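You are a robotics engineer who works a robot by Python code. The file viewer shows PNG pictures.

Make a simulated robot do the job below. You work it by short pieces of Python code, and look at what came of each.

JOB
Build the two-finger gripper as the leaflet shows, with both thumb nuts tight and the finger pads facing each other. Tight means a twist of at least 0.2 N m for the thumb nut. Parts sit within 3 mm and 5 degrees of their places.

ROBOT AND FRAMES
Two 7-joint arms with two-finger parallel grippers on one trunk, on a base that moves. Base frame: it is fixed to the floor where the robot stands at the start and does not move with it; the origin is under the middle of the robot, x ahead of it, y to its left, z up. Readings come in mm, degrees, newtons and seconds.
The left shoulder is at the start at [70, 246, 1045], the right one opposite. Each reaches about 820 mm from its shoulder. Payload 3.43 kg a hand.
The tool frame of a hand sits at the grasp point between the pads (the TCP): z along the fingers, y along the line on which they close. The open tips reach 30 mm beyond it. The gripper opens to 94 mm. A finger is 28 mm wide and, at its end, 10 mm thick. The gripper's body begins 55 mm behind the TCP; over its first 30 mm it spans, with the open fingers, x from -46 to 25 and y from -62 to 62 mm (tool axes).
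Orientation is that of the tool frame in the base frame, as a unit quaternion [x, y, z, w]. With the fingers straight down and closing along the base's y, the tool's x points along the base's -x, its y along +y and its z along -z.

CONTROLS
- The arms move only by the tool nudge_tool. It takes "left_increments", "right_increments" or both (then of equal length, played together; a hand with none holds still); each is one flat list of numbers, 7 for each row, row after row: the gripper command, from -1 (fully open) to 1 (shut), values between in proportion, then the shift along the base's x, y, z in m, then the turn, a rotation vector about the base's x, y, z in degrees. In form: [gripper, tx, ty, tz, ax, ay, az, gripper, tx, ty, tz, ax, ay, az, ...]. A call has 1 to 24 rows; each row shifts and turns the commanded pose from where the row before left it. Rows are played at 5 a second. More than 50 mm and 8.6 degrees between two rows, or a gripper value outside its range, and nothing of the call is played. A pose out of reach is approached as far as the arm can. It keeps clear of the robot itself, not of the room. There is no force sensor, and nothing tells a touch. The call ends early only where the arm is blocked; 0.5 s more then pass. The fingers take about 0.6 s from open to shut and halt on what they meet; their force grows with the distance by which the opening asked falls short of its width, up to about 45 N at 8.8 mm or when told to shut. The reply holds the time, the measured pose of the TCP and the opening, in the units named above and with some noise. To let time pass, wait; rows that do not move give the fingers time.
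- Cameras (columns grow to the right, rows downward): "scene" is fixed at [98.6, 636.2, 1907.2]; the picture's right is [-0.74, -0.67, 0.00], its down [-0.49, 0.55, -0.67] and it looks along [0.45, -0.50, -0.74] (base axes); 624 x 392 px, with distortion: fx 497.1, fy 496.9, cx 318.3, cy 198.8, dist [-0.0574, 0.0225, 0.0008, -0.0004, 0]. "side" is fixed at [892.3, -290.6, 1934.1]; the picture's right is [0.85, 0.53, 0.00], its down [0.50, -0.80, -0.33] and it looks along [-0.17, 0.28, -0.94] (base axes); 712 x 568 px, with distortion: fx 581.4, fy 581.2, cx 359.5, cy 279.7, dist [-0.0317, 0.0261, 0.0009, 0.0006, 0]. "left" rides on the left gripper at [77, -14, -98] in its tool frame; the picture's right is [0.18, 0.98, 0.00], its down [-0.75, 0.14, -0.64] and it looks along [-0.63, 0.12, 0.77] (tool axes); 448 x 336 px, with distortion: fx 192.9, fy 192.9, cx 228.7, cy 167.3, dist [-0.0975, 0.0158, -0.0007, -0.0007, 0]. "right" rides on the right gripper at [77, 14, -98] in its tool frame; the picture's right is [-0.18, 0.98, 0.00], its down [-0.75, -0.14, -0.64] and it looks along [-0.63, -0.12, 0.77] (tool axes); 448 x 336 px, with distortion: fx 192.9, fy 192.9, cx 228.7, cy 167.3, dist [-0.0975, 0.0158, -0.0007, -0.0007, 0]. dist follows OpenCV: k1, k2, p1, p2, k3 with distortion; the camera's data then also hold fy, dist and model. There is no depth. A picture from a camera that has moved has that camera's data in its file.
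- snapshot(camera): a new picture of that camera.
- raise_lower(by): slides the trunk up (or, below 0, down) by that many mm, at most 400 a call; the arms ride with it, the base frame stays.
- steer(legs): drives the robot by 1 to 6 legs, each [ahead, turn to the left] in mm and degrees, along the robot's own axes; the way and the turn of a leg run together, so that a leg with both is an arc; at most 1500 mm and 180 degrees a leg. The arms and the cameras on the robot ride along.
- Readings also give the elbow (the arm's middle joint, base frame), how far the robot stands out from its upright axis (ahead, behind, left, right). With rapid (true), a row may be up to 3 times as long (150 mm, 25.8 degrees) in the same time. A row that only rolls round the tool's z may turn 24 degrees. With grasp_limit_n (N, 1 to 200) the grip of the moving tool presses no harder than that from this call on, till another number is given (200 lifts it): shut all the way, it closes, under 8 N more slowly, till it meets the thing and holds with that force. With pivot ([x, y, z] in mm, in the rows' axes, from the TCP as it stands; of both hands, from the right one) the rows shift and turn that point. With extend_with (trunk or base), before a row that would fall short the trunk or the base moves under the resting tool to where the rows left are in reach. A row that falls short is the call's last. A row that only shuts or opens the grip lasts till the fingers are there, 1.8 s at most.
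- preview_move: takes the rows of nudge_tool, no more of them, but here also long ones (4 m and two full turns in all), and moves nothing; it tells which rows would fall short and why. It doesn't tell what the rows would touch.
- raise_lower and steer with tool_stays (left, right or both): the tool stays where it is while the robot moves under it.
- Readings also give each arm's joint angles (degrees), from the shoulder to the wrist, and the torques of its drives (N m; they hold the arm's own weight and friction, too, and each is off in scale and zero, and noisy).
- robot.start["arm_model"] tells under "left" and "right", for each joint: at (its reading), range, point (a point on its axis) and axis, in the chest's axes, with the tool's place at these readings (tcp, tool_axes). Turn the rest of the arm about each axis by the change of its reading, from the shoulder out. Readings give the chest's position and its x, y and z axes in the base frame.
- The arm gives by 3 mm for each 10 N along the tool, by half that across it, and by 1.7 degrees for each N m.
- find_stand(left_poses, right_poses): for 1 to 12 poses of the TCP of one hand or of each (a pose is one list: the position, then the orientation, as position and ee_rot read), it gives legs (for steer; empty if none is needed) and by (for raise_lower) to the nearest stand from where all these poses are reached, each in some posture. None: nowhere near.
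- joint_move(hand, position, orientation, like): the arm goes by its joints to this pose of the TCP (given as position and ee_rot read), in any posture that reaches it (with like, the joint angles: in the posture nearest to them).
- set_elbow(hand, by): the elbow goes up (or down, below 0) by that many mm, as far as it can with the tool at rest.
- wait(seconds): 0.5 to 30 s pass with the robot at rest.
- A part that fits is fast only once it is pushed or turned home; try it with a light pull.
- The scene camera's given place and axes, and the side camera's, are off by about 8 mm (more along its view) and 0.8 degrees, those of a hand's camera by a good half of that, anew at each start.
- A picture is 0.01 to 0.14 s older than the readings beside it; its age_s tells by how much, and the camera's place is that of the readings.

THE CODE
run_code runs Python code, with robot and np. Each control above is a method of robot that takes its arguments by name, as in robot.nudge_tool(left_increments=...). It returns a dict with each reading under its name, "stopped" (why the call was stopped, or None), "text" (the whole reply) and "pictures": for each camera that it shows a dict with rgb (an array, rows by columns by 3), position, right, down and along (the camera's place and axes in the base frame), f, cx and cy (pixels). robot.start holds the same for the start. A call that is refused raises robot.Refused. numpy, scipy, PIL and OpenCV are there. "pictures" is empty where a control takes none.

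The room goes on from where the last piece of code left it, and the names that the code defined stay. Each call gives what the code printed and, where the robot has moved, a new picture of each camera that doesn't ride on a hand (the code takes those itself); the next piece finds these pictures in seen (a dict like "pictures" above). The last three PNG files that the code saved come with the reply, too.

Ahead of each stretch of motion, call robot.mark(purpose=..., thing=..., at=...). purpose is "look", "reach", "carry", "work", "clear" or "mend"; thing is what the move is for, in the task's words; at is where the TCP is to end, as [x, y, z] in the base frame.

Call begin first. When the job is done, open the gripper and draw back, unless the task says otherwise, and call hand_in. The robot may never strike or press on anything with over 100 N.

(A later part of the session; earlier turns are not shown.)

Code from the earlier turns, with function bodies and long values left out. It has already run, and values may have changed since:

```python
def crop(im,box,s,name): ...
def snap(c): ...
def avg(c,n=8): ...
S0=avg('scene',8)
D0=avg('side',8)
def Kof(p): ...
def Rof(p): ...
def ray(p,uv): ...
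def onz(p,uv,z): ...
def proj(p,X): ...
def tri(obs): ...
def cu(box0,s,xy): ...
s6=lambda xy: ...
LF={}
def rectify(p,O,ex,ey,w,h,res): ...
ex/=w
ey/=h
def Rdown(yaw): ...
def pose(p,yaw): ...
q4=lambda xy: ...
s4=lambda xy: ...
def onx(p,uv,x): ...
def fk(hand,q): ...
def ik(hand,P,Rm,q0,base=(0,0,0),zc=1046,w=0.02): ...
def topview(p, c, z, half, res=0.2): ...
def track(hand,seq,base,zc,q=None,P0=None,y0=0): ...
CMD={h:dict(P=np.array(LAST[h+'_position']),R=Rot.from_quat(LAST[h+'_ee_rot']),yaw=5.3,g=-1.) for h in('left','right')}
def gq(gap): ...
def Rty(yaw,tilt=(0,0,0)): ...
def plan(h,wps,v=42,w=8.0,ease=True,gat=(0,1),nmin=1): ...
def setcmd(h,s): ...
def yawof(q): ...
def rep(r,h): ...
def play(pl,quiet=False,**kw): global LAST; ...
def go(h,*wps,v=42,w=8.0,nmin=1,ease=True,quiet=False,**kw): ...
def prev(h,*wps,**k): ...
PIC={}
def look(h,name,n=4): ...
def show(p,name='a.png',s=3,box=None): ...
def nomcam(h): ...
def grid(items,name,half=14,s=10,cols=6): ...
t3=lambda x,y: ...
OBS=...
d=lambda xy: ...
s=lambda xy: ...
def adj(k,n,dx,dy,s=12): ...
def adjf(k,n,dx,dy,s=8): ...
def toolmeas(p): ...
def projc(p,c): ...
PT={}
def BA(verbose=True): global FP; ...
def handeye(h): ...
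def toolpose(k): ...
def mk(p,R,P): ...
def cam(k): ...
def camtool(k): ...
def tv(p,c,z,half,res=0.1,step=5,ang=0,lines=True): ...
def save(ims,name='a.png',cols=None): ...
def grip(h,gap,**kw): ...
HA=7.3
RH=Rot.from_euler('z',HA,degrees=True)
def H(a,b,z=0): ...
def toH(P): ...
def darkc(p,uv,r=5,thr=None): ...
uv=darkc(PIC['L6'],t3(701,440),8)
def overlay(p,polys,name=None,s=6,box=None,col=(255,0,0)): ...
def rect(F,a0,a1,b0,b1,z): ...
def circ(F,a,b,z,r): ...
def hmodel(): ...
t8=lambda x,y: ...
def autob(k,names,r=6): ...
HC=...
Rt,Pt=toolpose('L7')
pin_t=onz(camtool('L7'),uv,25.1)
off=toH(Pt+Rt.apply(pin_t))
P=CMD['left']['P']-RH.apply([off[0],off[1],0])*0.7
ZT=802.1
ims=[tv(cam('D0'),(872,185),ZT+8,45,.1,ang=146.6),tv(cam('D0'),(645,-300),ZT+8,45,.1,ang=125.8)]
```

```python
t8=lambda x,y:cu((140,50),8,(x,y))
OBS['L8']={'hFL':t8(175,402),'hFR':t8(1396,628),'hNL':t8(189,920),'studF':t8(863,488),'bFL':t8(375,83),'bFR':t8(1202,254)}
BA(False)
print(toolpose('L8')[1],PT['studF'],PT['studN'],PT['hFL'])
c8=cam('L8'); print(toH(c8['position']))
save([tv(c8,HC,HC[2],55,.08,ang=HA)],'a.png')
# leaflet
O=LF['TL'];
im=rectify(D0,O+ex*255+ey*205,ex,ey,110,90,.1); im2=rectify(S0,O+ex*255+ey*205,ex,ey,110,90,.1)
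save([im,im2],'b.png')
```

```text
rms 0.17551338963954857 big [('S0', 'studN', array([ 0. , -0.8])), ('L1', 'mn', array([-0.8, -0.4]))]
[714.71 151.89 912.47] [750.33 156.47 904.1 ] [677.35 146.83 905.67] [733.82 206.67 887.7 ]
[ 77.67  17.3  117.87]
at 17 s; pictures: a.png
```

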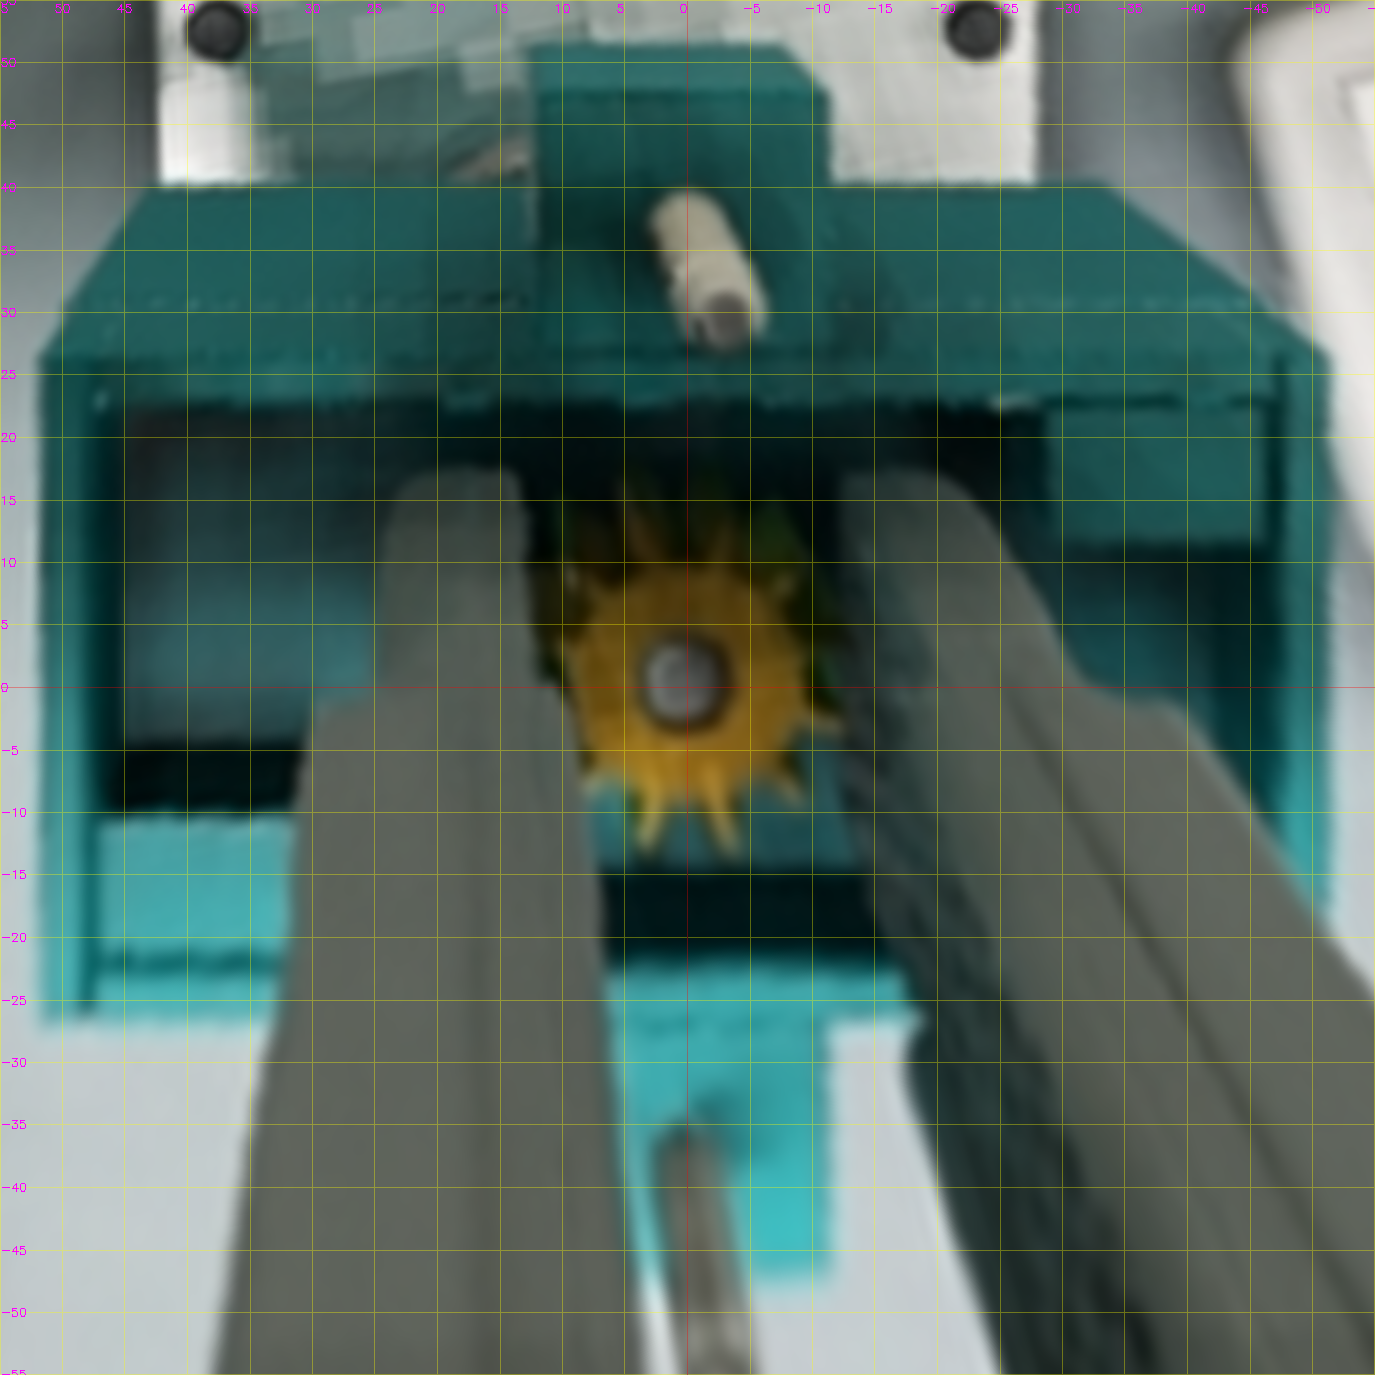

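```python
save([im[100:800,100:1000],im2[100:800,100:1000]],'b.png')
c=cam('D0'); 
a=np.radians(146.6);e1=np.array([np.cos(a),np.sin(a),0]);e2=np.array([-np.sin(a),np.cos(a),0])
r1=np.array([872,185,0])-25.5*e1-7*e2; print(r1)
print(tri([(cam('D0'),np.array(cu((310,150),7,(1213,845)))),(cam('S0'),np.array(cu((200,200),8,(128,213)))),(cam('L2'),np.array(t3(378,513))),(cam('L1'),np.array(t3(540,465)))]))
prev('left',((716,151.6,960),190),((800,175,960),260),((897,177,900),326.6),((897,177,848),326.6))
```

```text
[897.14 176.81   0.  ]
(array([896.79, 178.41, 831.29]), [array([-0.1, -0.1]), array([0.2, 1. ]), array([-0.6,  0.3]), array([-0.4,  0.5])])
every row is in reach
at 17 s; pictures: scene, side, b.png
```

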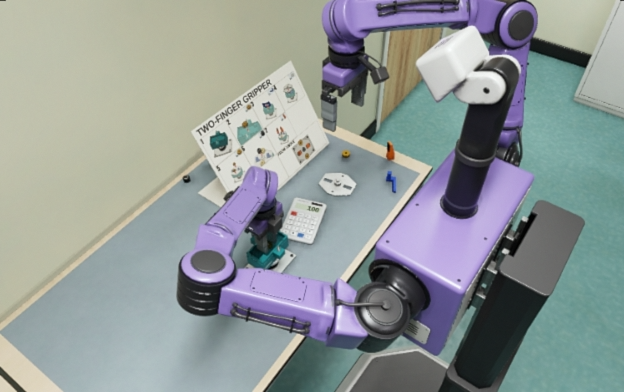

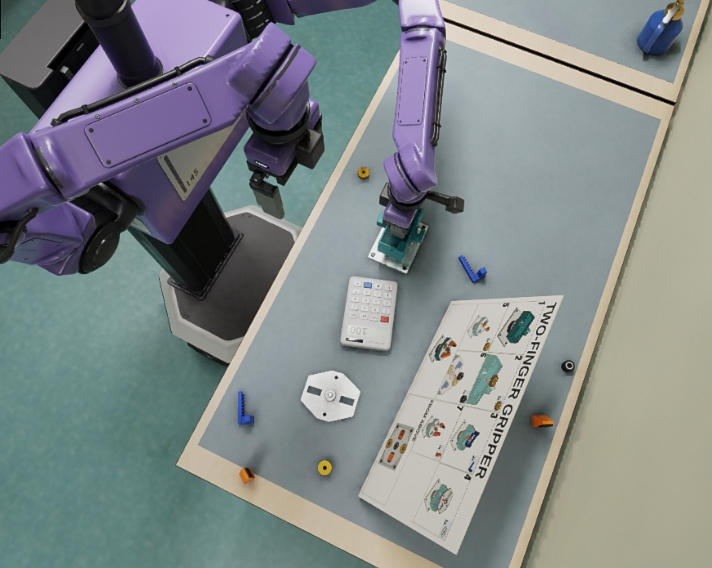

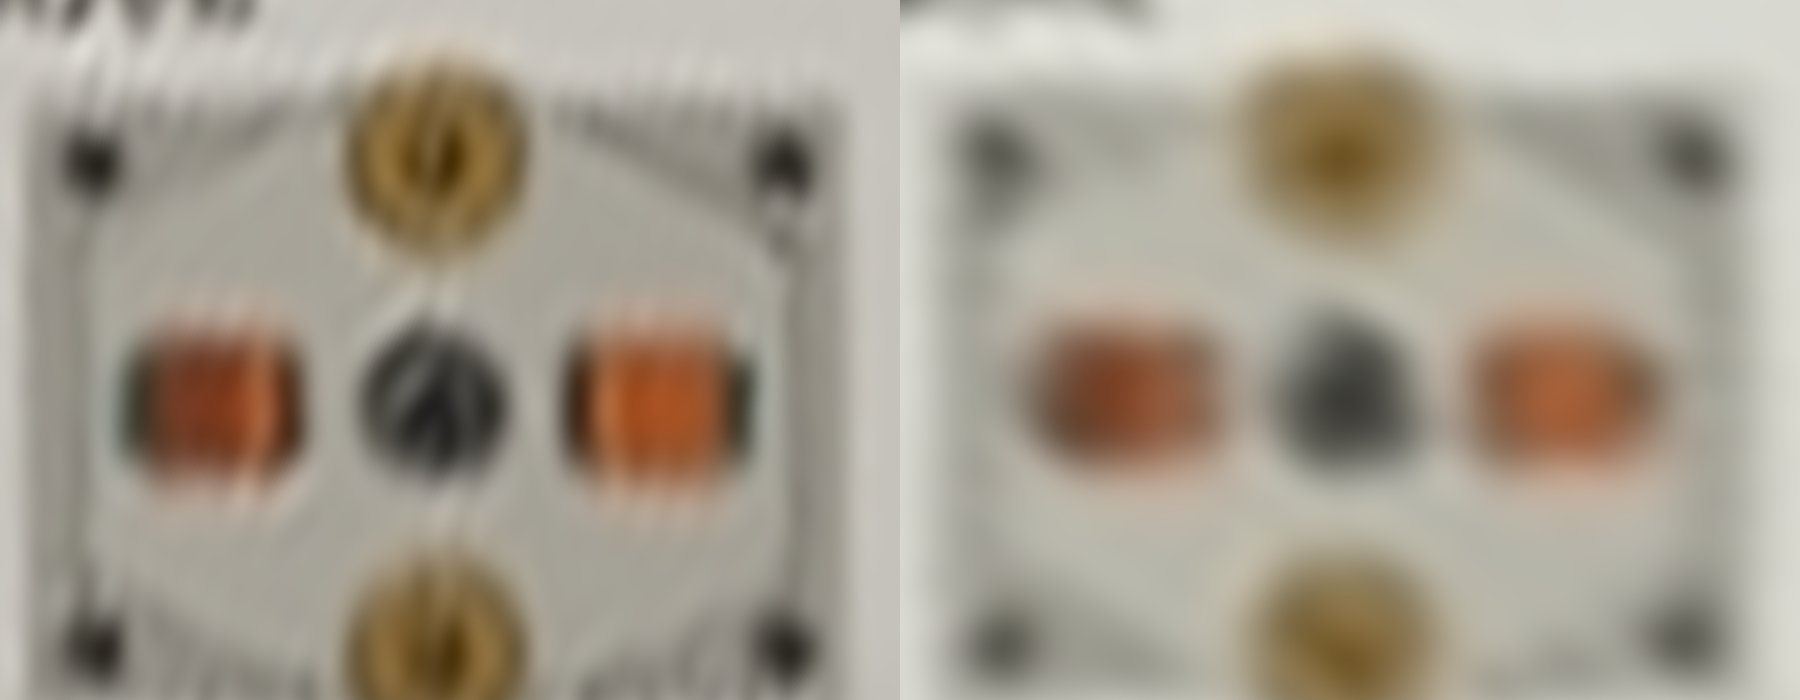

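```python
robot.mark(purpose='clear',thing='pinion',at=[716,152,950])
go('left',((716,151.6,912.3),None,36),nmin=2,quiet=True)
go('left',((716,151.6,950),None,36),v=25,quiet=True)
look('left','L10')
robot.mark(purpose='reach',thing='left rack',at=[897,178,845])
go('left',((740,160,960),207),((860,180,945),295),((898.5,178,895),326.6,32))
look('left','L11'); show('L11','a.png'); overlay(cam('L10'),hmodel(),'b.png',7,(140,40,330,180));
```

```text
left t 23.1 cmd [898.5 178.  895. ] 326.6 err [-0.2  1.2  0. ] [-0.  -0.   0.2] gap 31.9 q [91.2, 10.4, 73.1, 46.6, 74.2, 94.3, 147.8] tq [20.33, -0.69, 7.85, -1.75, -0.01, 0.12, 0.05]
at 23 s; pictures: scene, side, a.png, b.png
```

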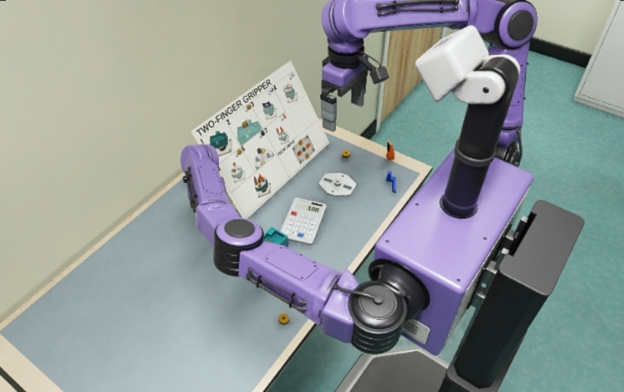

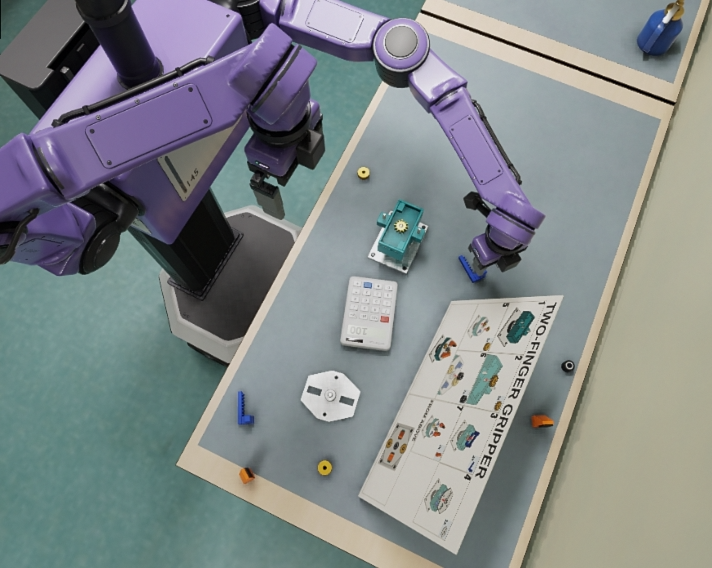

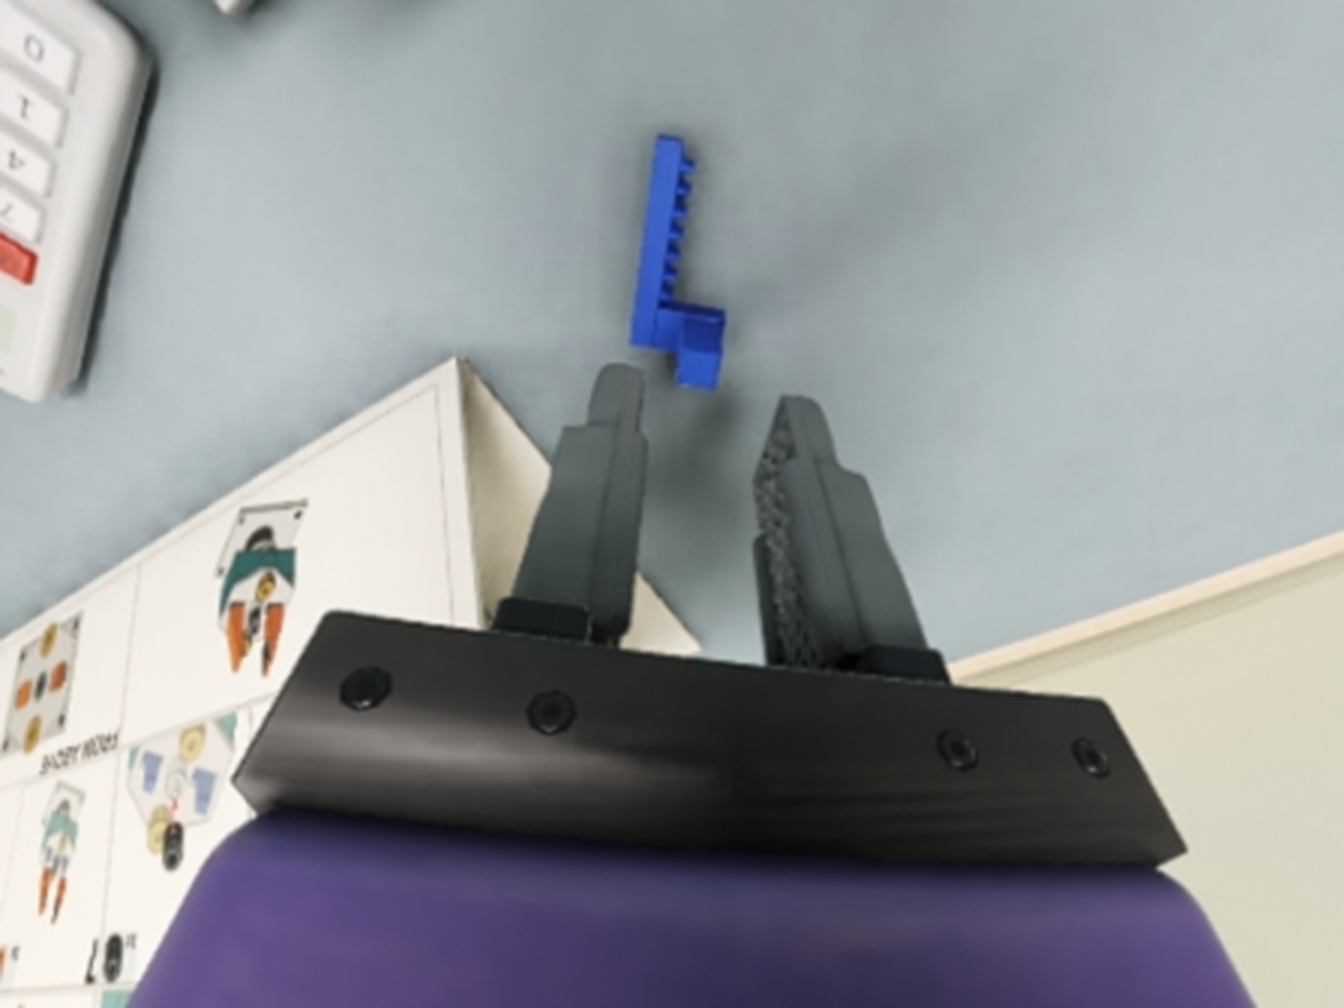

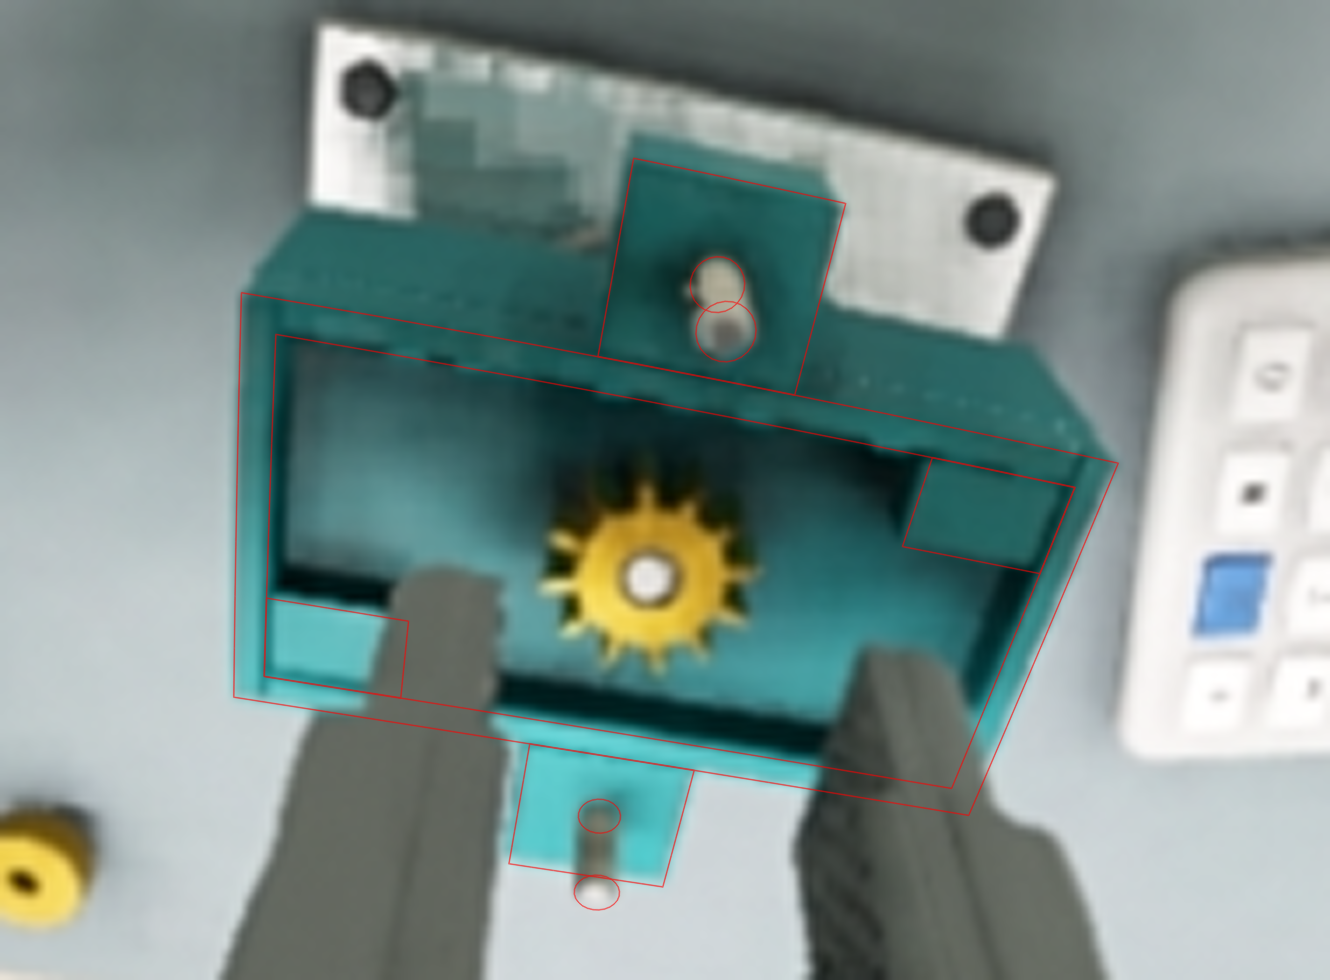

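```python
c=cam('L11'); Rt,Pt=toolpose('L11'); print(Pt,c['position'])
save([tv(c,(877,191),ZT+8.5,45,.1,ang=146.6),tv(c,(897,178),832,45,.1,ang=146.6)],'a.png')
show('L11','b.png',12,(195,35,260,140))
```

```text
[897.26 179.27 895.23] [823.23 206.25 988.42]
at 23 s; pictures: a.png, b.png
```

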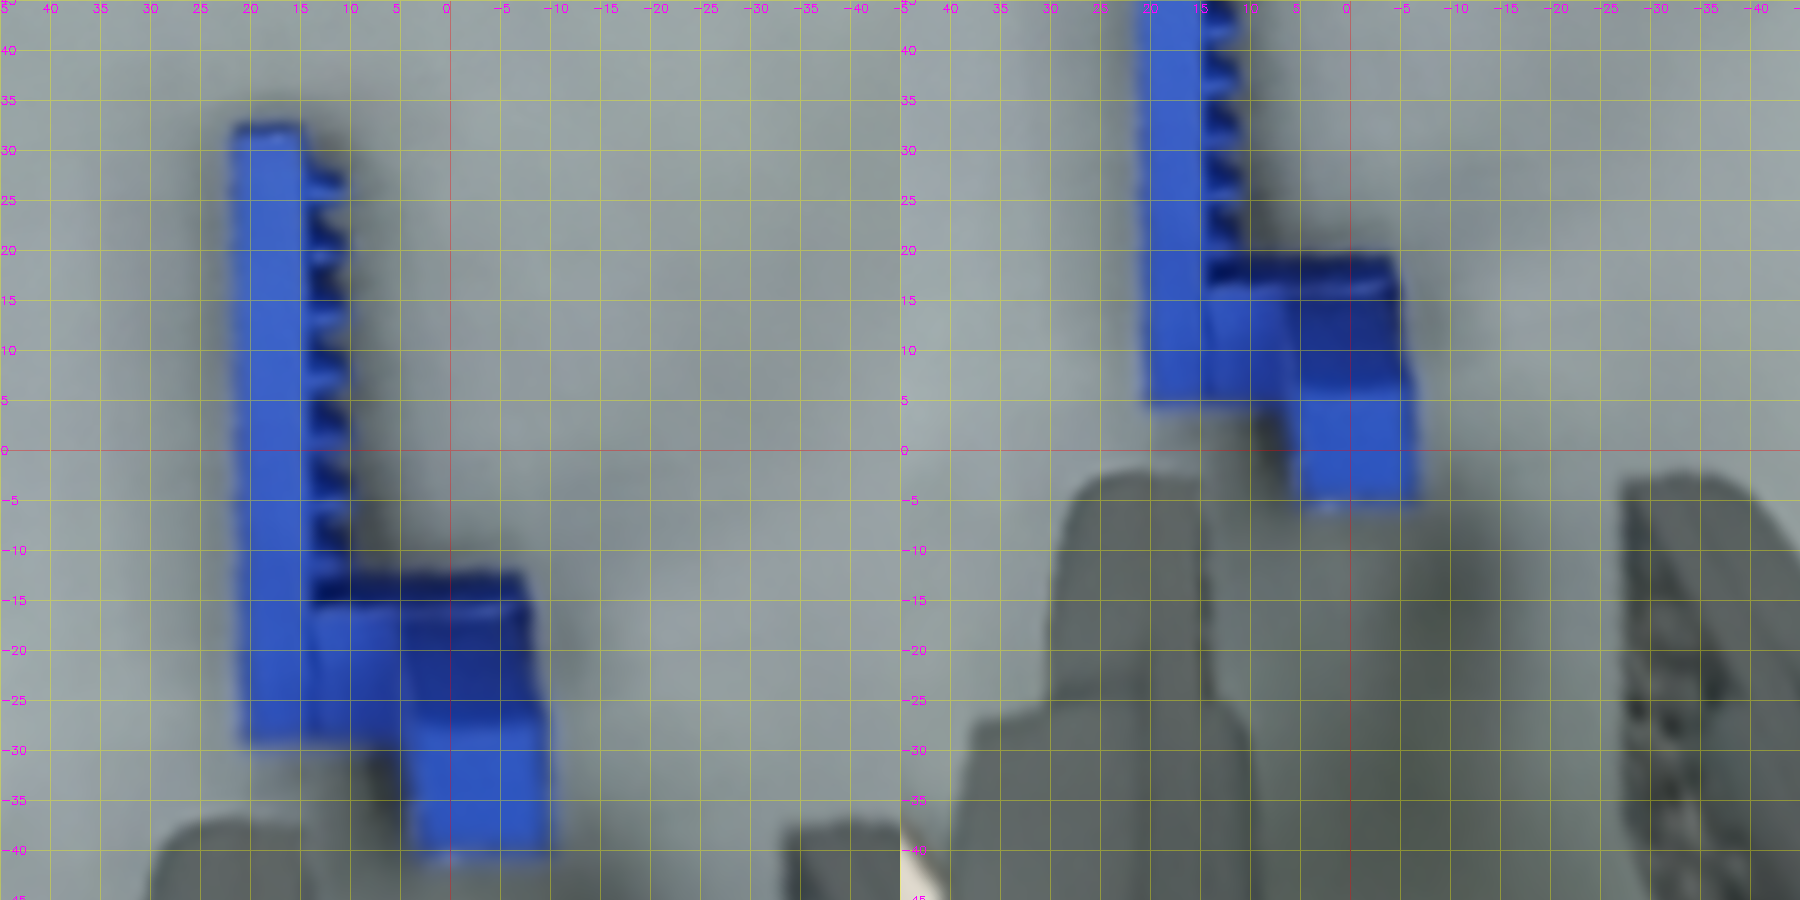

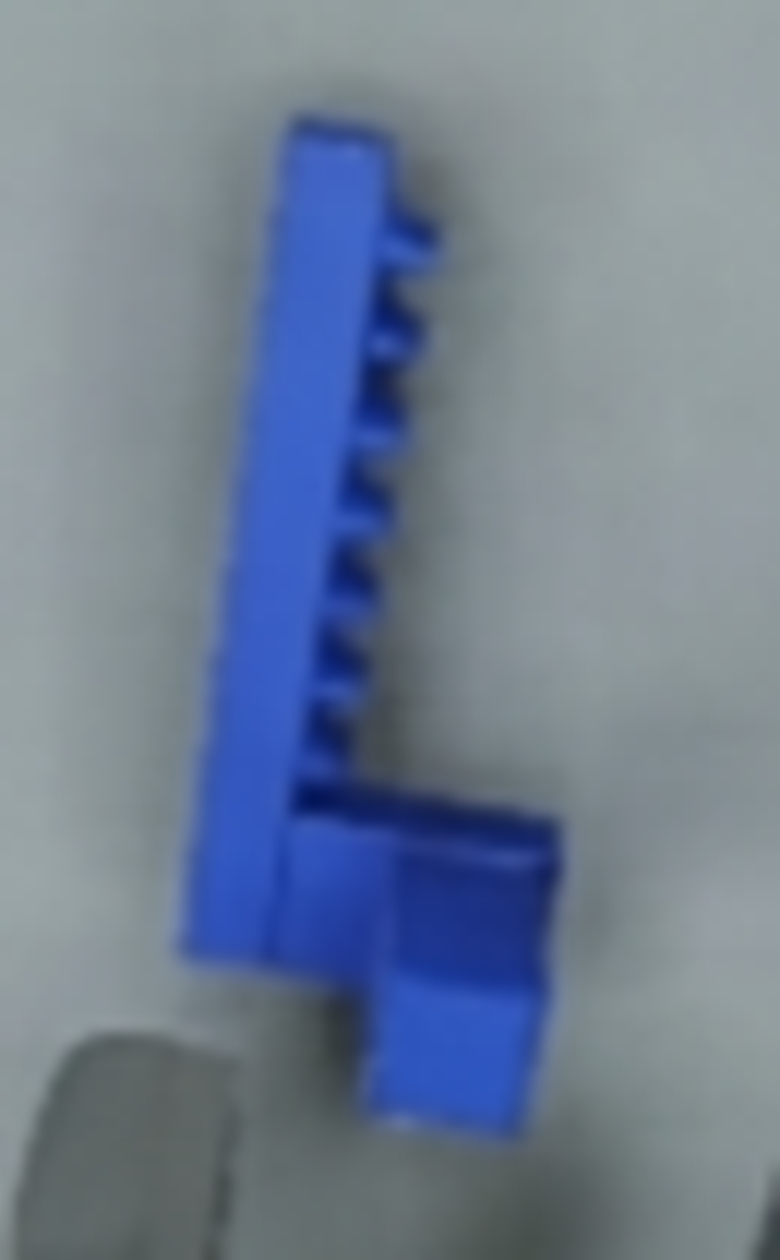

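```python
go('left',((897.5,178.5,865),327.6,28),((897.5,178.5,844.5),327.6,28),v=22,quiet=True)
look('left','L12')
grip('left',0,grasp_limit_n=40)
look('left','L13')
save([tv(camtool(k),(20,0),33.6,45,.1) for k in('L12','L13')],'a.png')
```

```text
left t 25.4 cmd [897.5 178.5 844.5] 327.6 err [-1.3  0.4  1.2] [ 0.   0.1 -0. ] gap 10.5 q [85.8, 8.6, 73.1, 42.6, 73.9, 89.7, 149.0] tq [20.64, -1.11, 7.71, -1.52, -0.06, -0.03, 0.07]
at 25 s; pictures: scene, side, a.png
```

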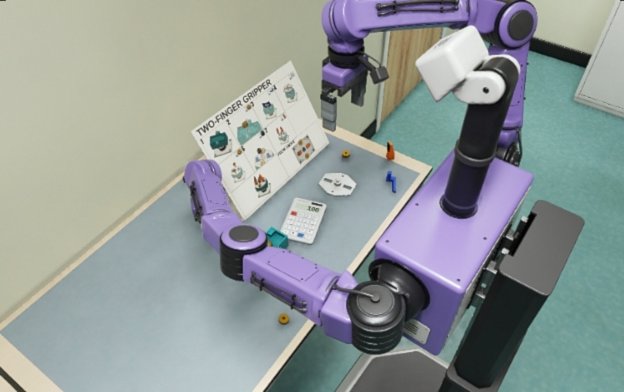

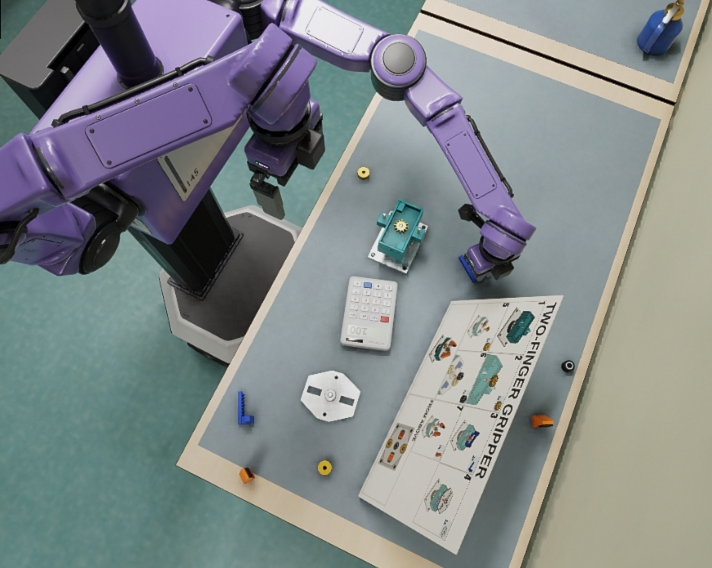

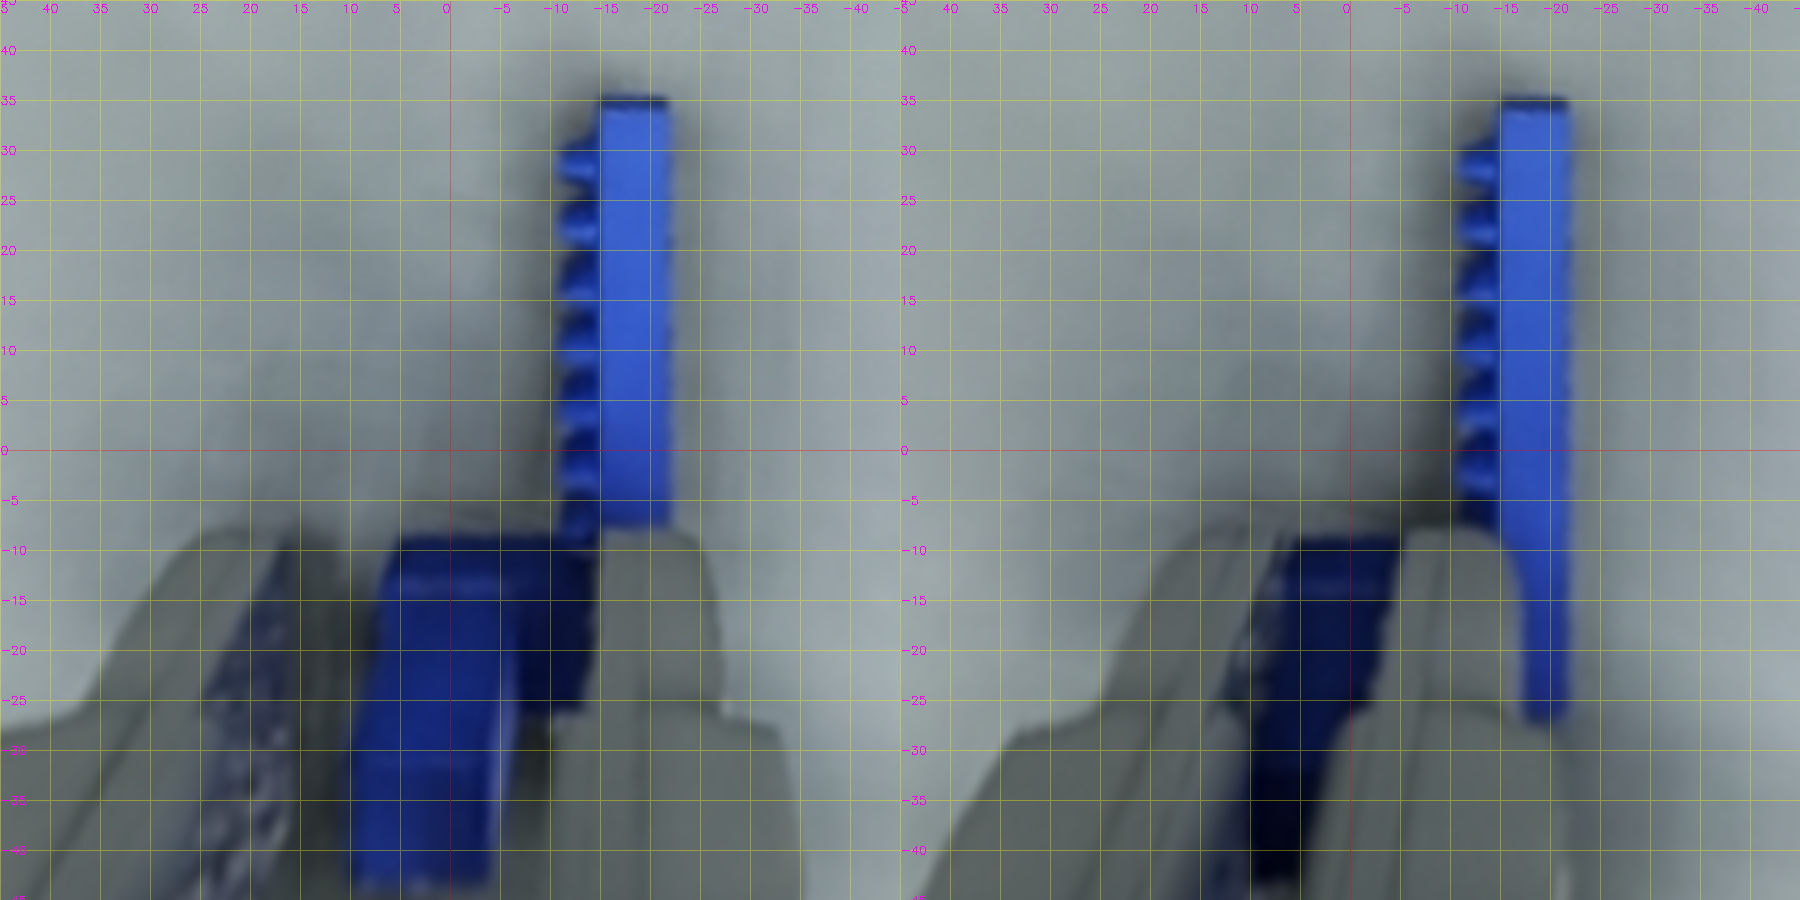

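```python
BL=np.array([1.4,-0.2,0.]) # command minus true, left
robot.mark(purpose='carry',thing='left rack',at=list(H(0.4,-35,34)))
T=H(0.4,-35,50)+BL
go('left',((890,180,900),325),((830,165,962),310),((T[0]+8,T[1]+4,962),280),(T,277.3))
look('left','L14'); show('L14','a.png')
overlay(cam('L14'),hmodel(),'b.png',8,(150,20,320,200));
```

```text
left t 27.8 cmd [720.3 117.1 937.6] 277.3 err [-0.2  0.5  1.3] [0.1 0.2 0.1] gap 10.5 q [102.9, 29.1, 73.0, 102.9, 71.5, 92.5, 135.5] tq [15.6, -0.44, 10.86, -0.79, -0.12, -0.03, 0.14]
at 28 s; pictures: scene, side, a.png, b.png
```

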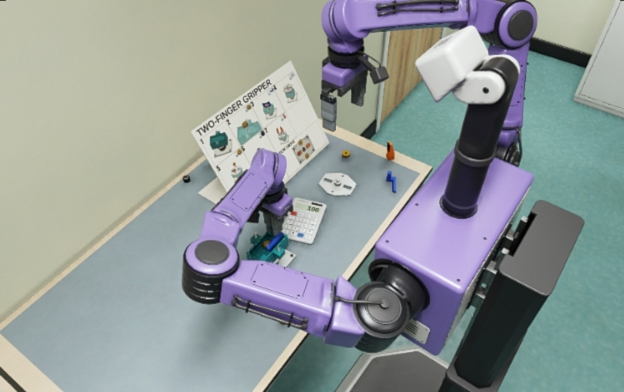

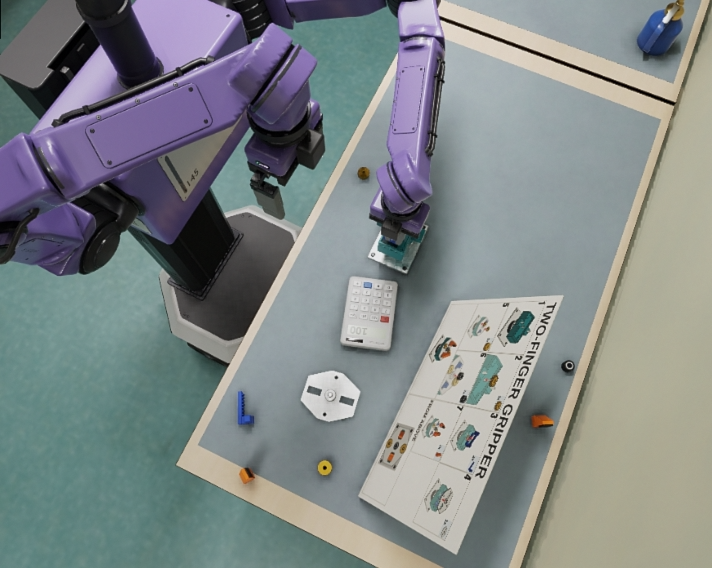

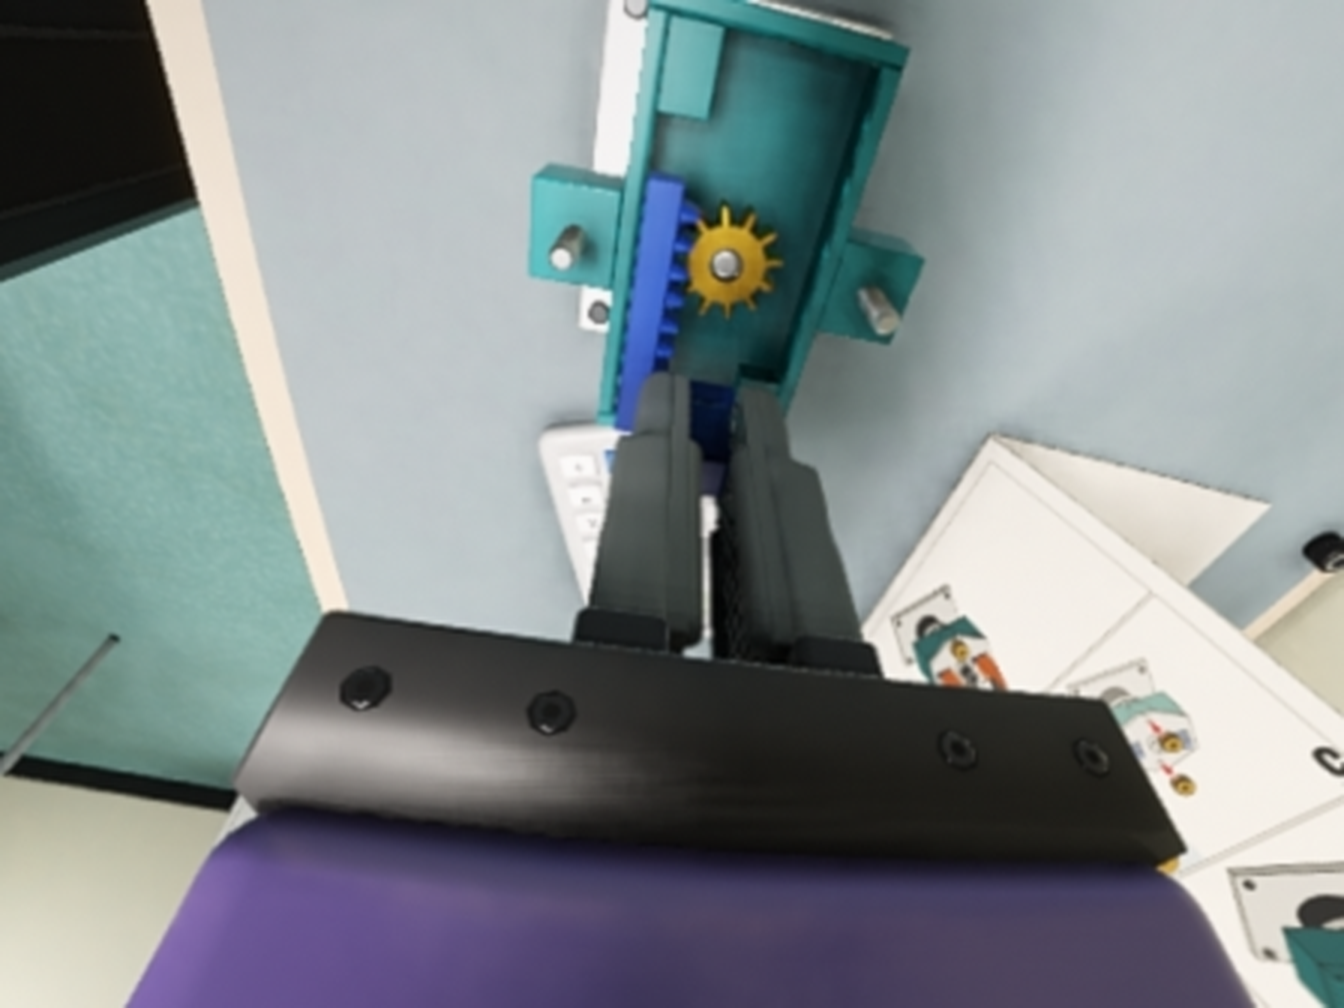

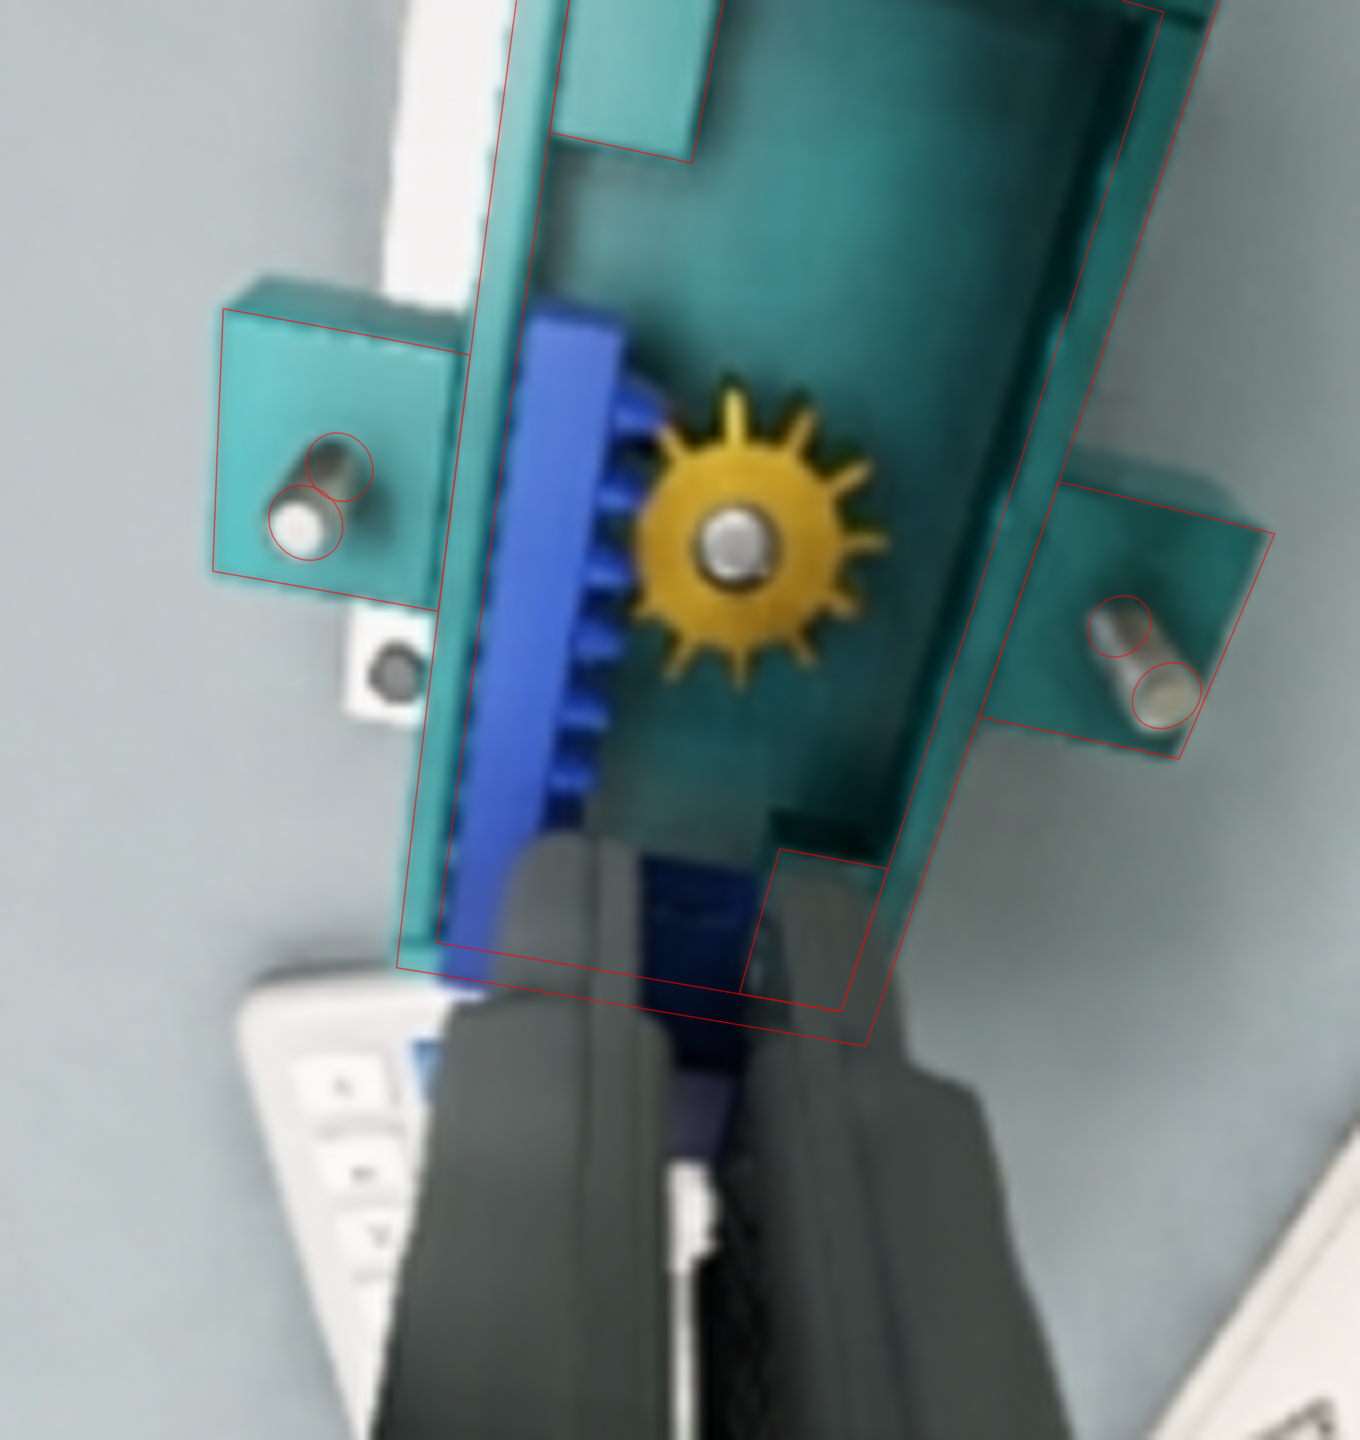

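```python
t8=lambda x,y:cu((150,20),8,(x,y))
OBS['L14']={'studN':t8(293,527),'studF':t8(1167,700),'pin2':t8(735,545),'bNR':t8(398,672),'hFL':t3(909,47),'hNR':t8(397,965),'eNL':t8(222,309),'eNR':t8(211,573),'eFL':t8(1270,533),'eFR':t8(1176,761)}
t7=lambda x,y:cu((140,40),7,(x,y))
OBS['L10']={'bFL':t7(368,90),'bFR':t7(991,220),'hFL':t7(241,293),'hFR':t7(1116,461),'hNL':t7(232,697),'studF':t7(725,333),'pin2':t7(647,579),'eNL':t7(509,862),'eNR':t7(661,885),'eFL':t7(628,158),'eFR':t7(842,202),'nutA':t7(24,882),'blue':t7(1232,595),'studN':t7(595,892)}
BA()
def updH():
    global HC
    HC=np.r_[np.mean([PT[n][:2] for n in('bFL','bFR','bNL','bNR')]+[(PT['hFR'][:2]+PT['hNL'][:2])/2]*2+[(PT['hFL'][:2]+PT['hNR'][:2])/2]*2+[(PT['studF'][:2]+PT['studN'][:2])/2]*4,0),np.mean([PT[n][2] for n in('hFL','hFR','hNL')])]
updH();print(HC); print({n:toH(PT[n]).round(1).tolist() for n in PT if n[0] in 'hse' or n=='pin2'})
Rt,Pt=toolpose('L14'); print('tcp',toH(Pt),yawof(Rt.as_quat()))
c=cam('L14')
save([tv(c,HC,HC[2]-.5,45,.1,ang=HA+90),tv(c,HC,Pt[2]-35,45,.1,ang=HA+90)],'a.png')
```

```text
rms 0.17561907421327905 big [('S0', 'studF', array([-0.1, -0.9])), ('L1', 'mn', array([-0.9, -0.4]))]
left [-0.49 -3.91  5.17  0.3   0.01 -0.29] [0.39 0.29 0.72 0.06 0.09 0.13]
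right [-3.75 -5.36  4.84 -0.52 -0.09 -0.11] [0.59 0.41 0.8  0.11 0.13 0.14]
scene [ 4.77 -3.71  4.44  0.4  -0.12 -0.31] [4.95 3.65 5.52 0.2  0.26 0.16]
side [-0.45 -2.06  5.69 -0.22 -0.37 -0.18] [4.21 4.44 3.38 0.22 0.21 0.14]
fp [13.58 29.82  0.64] [0.14 0.51 0.2 ]
L4 [ 0.14 -0.56 -0.03 -0.   -0.   -0.01] tcp-cmd [-1.54  1.03  0.21]
L6 [ 0.32 -0.14  0.14 -0.   -0.02 -0.01] tcp-cmd [-2.2  -0.03 -0.05]
L7 [-0.32 -0.46  0.05  0.    0.01  0.01] tcp-cmd [-1.92  0.14 -0.27]
L8 [ 0.21  0.03 -0.02 -0.01  0.    0.01] tcp-cmd [-1.32  0.23  0.52]
L14 [ 0.35  0.14 -0.41 -0.01 -0.01  0.04] tcp-cmd [-0.75  0.44  1.  ]
L10 [-0.04 -0.15  0.43 -0.01  0.01  0.  ] tcp-cmd [-2.52 -0.55 -0.58]
bFL [743.1  206.84 809.16] [0.35 0.35 1.18]
bFR [755.84 106.32 808.23] [0.38 0.44 1.19]
bNL [671.85 197.71 808.52] [0.39 0.46 0.98]
bNR [684.63  96.92 808.42] [0.37 0.31 0.95]
blue [711.7   32.89 812.34] [0.45 0.42 0.94]
cH1 [ 758.16 -158.54  804.06] [0.87 0.84 1.1 ]
cH2 [ 777.25 -229.88  803.95] [1.08 1.02 1.44]
eFL [759.78 169.6  887.92] [0.35 0.35 0.94]
eFR [762.88 146.75 888.03] [0.36 0.38 0.96]
eNL [665.61 157.39 888.4 ] [0.45 0.34 1.1 ]
eNR [668.54 134.8  888.59] [0.44 0.42 1.07]
hFL [733.71 206.47 887.72] [0.31 0.3  0.79]
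hFR [746.76 104.17 887.33] [0.35 0.37 0.81]
hNL [680.6  199.81 887.56] [0.31 0.27 0.77]
hNR [694.67  96.01 884.44] [0.42 0.86 1.58]
nutA [567.15 248.73 814.05] [0.39 0.44 0.93]
nutB [ 831.12 -311.6   811.88] [1.33 1.28 1.92]
pNL [661.79 204.54 808.01] [0.49 0.87 1.28]
pNR [677.17  87.61 806.44] [0.93 0.35 2.07]
pin [714.05 151.76 885.94] [0.38 0.33 0.96]
pin2 [713.9  151.99 887.22] [0.34 0.34 0.98]
pinion [572.1  140.42 809.69] [0.35 0.41 1.01]
red [778.98 -11.43 815.67] [0.58 0.56 0.98]
studF [750.6  156.65 905.44] [0.32 0.31 0.81]
studN [677.18 147.04 905.23] [0.29 0.25 0.75]
[713.89 151.8  887.54]
{'studF': [37.0, 0.1, 17.9], 'studN': [-37.0, -0.1, 17.7], 'hFL': [26.6, 51.7, 0.2], 'hFR': [26.5, -51.4, -0.2], 'hNL': [-26.9, 51.8, 0.0], 'eFL': [47.8, 11.8, 0.4], 'eFR': [48.0, -11.2, 0.5], 'eNL': [-47.2, 11.7, 0.9], 'eNR': [-47.2, -11.1, 1.0], 'hNR': [-26.2, -52.9, -3.1], 'pin2': [0.0, 0.2, -0.3]}
tcp [  1.24 -34.68  51.11] -82.634043039675
at 28 s; pictures: a.png
```

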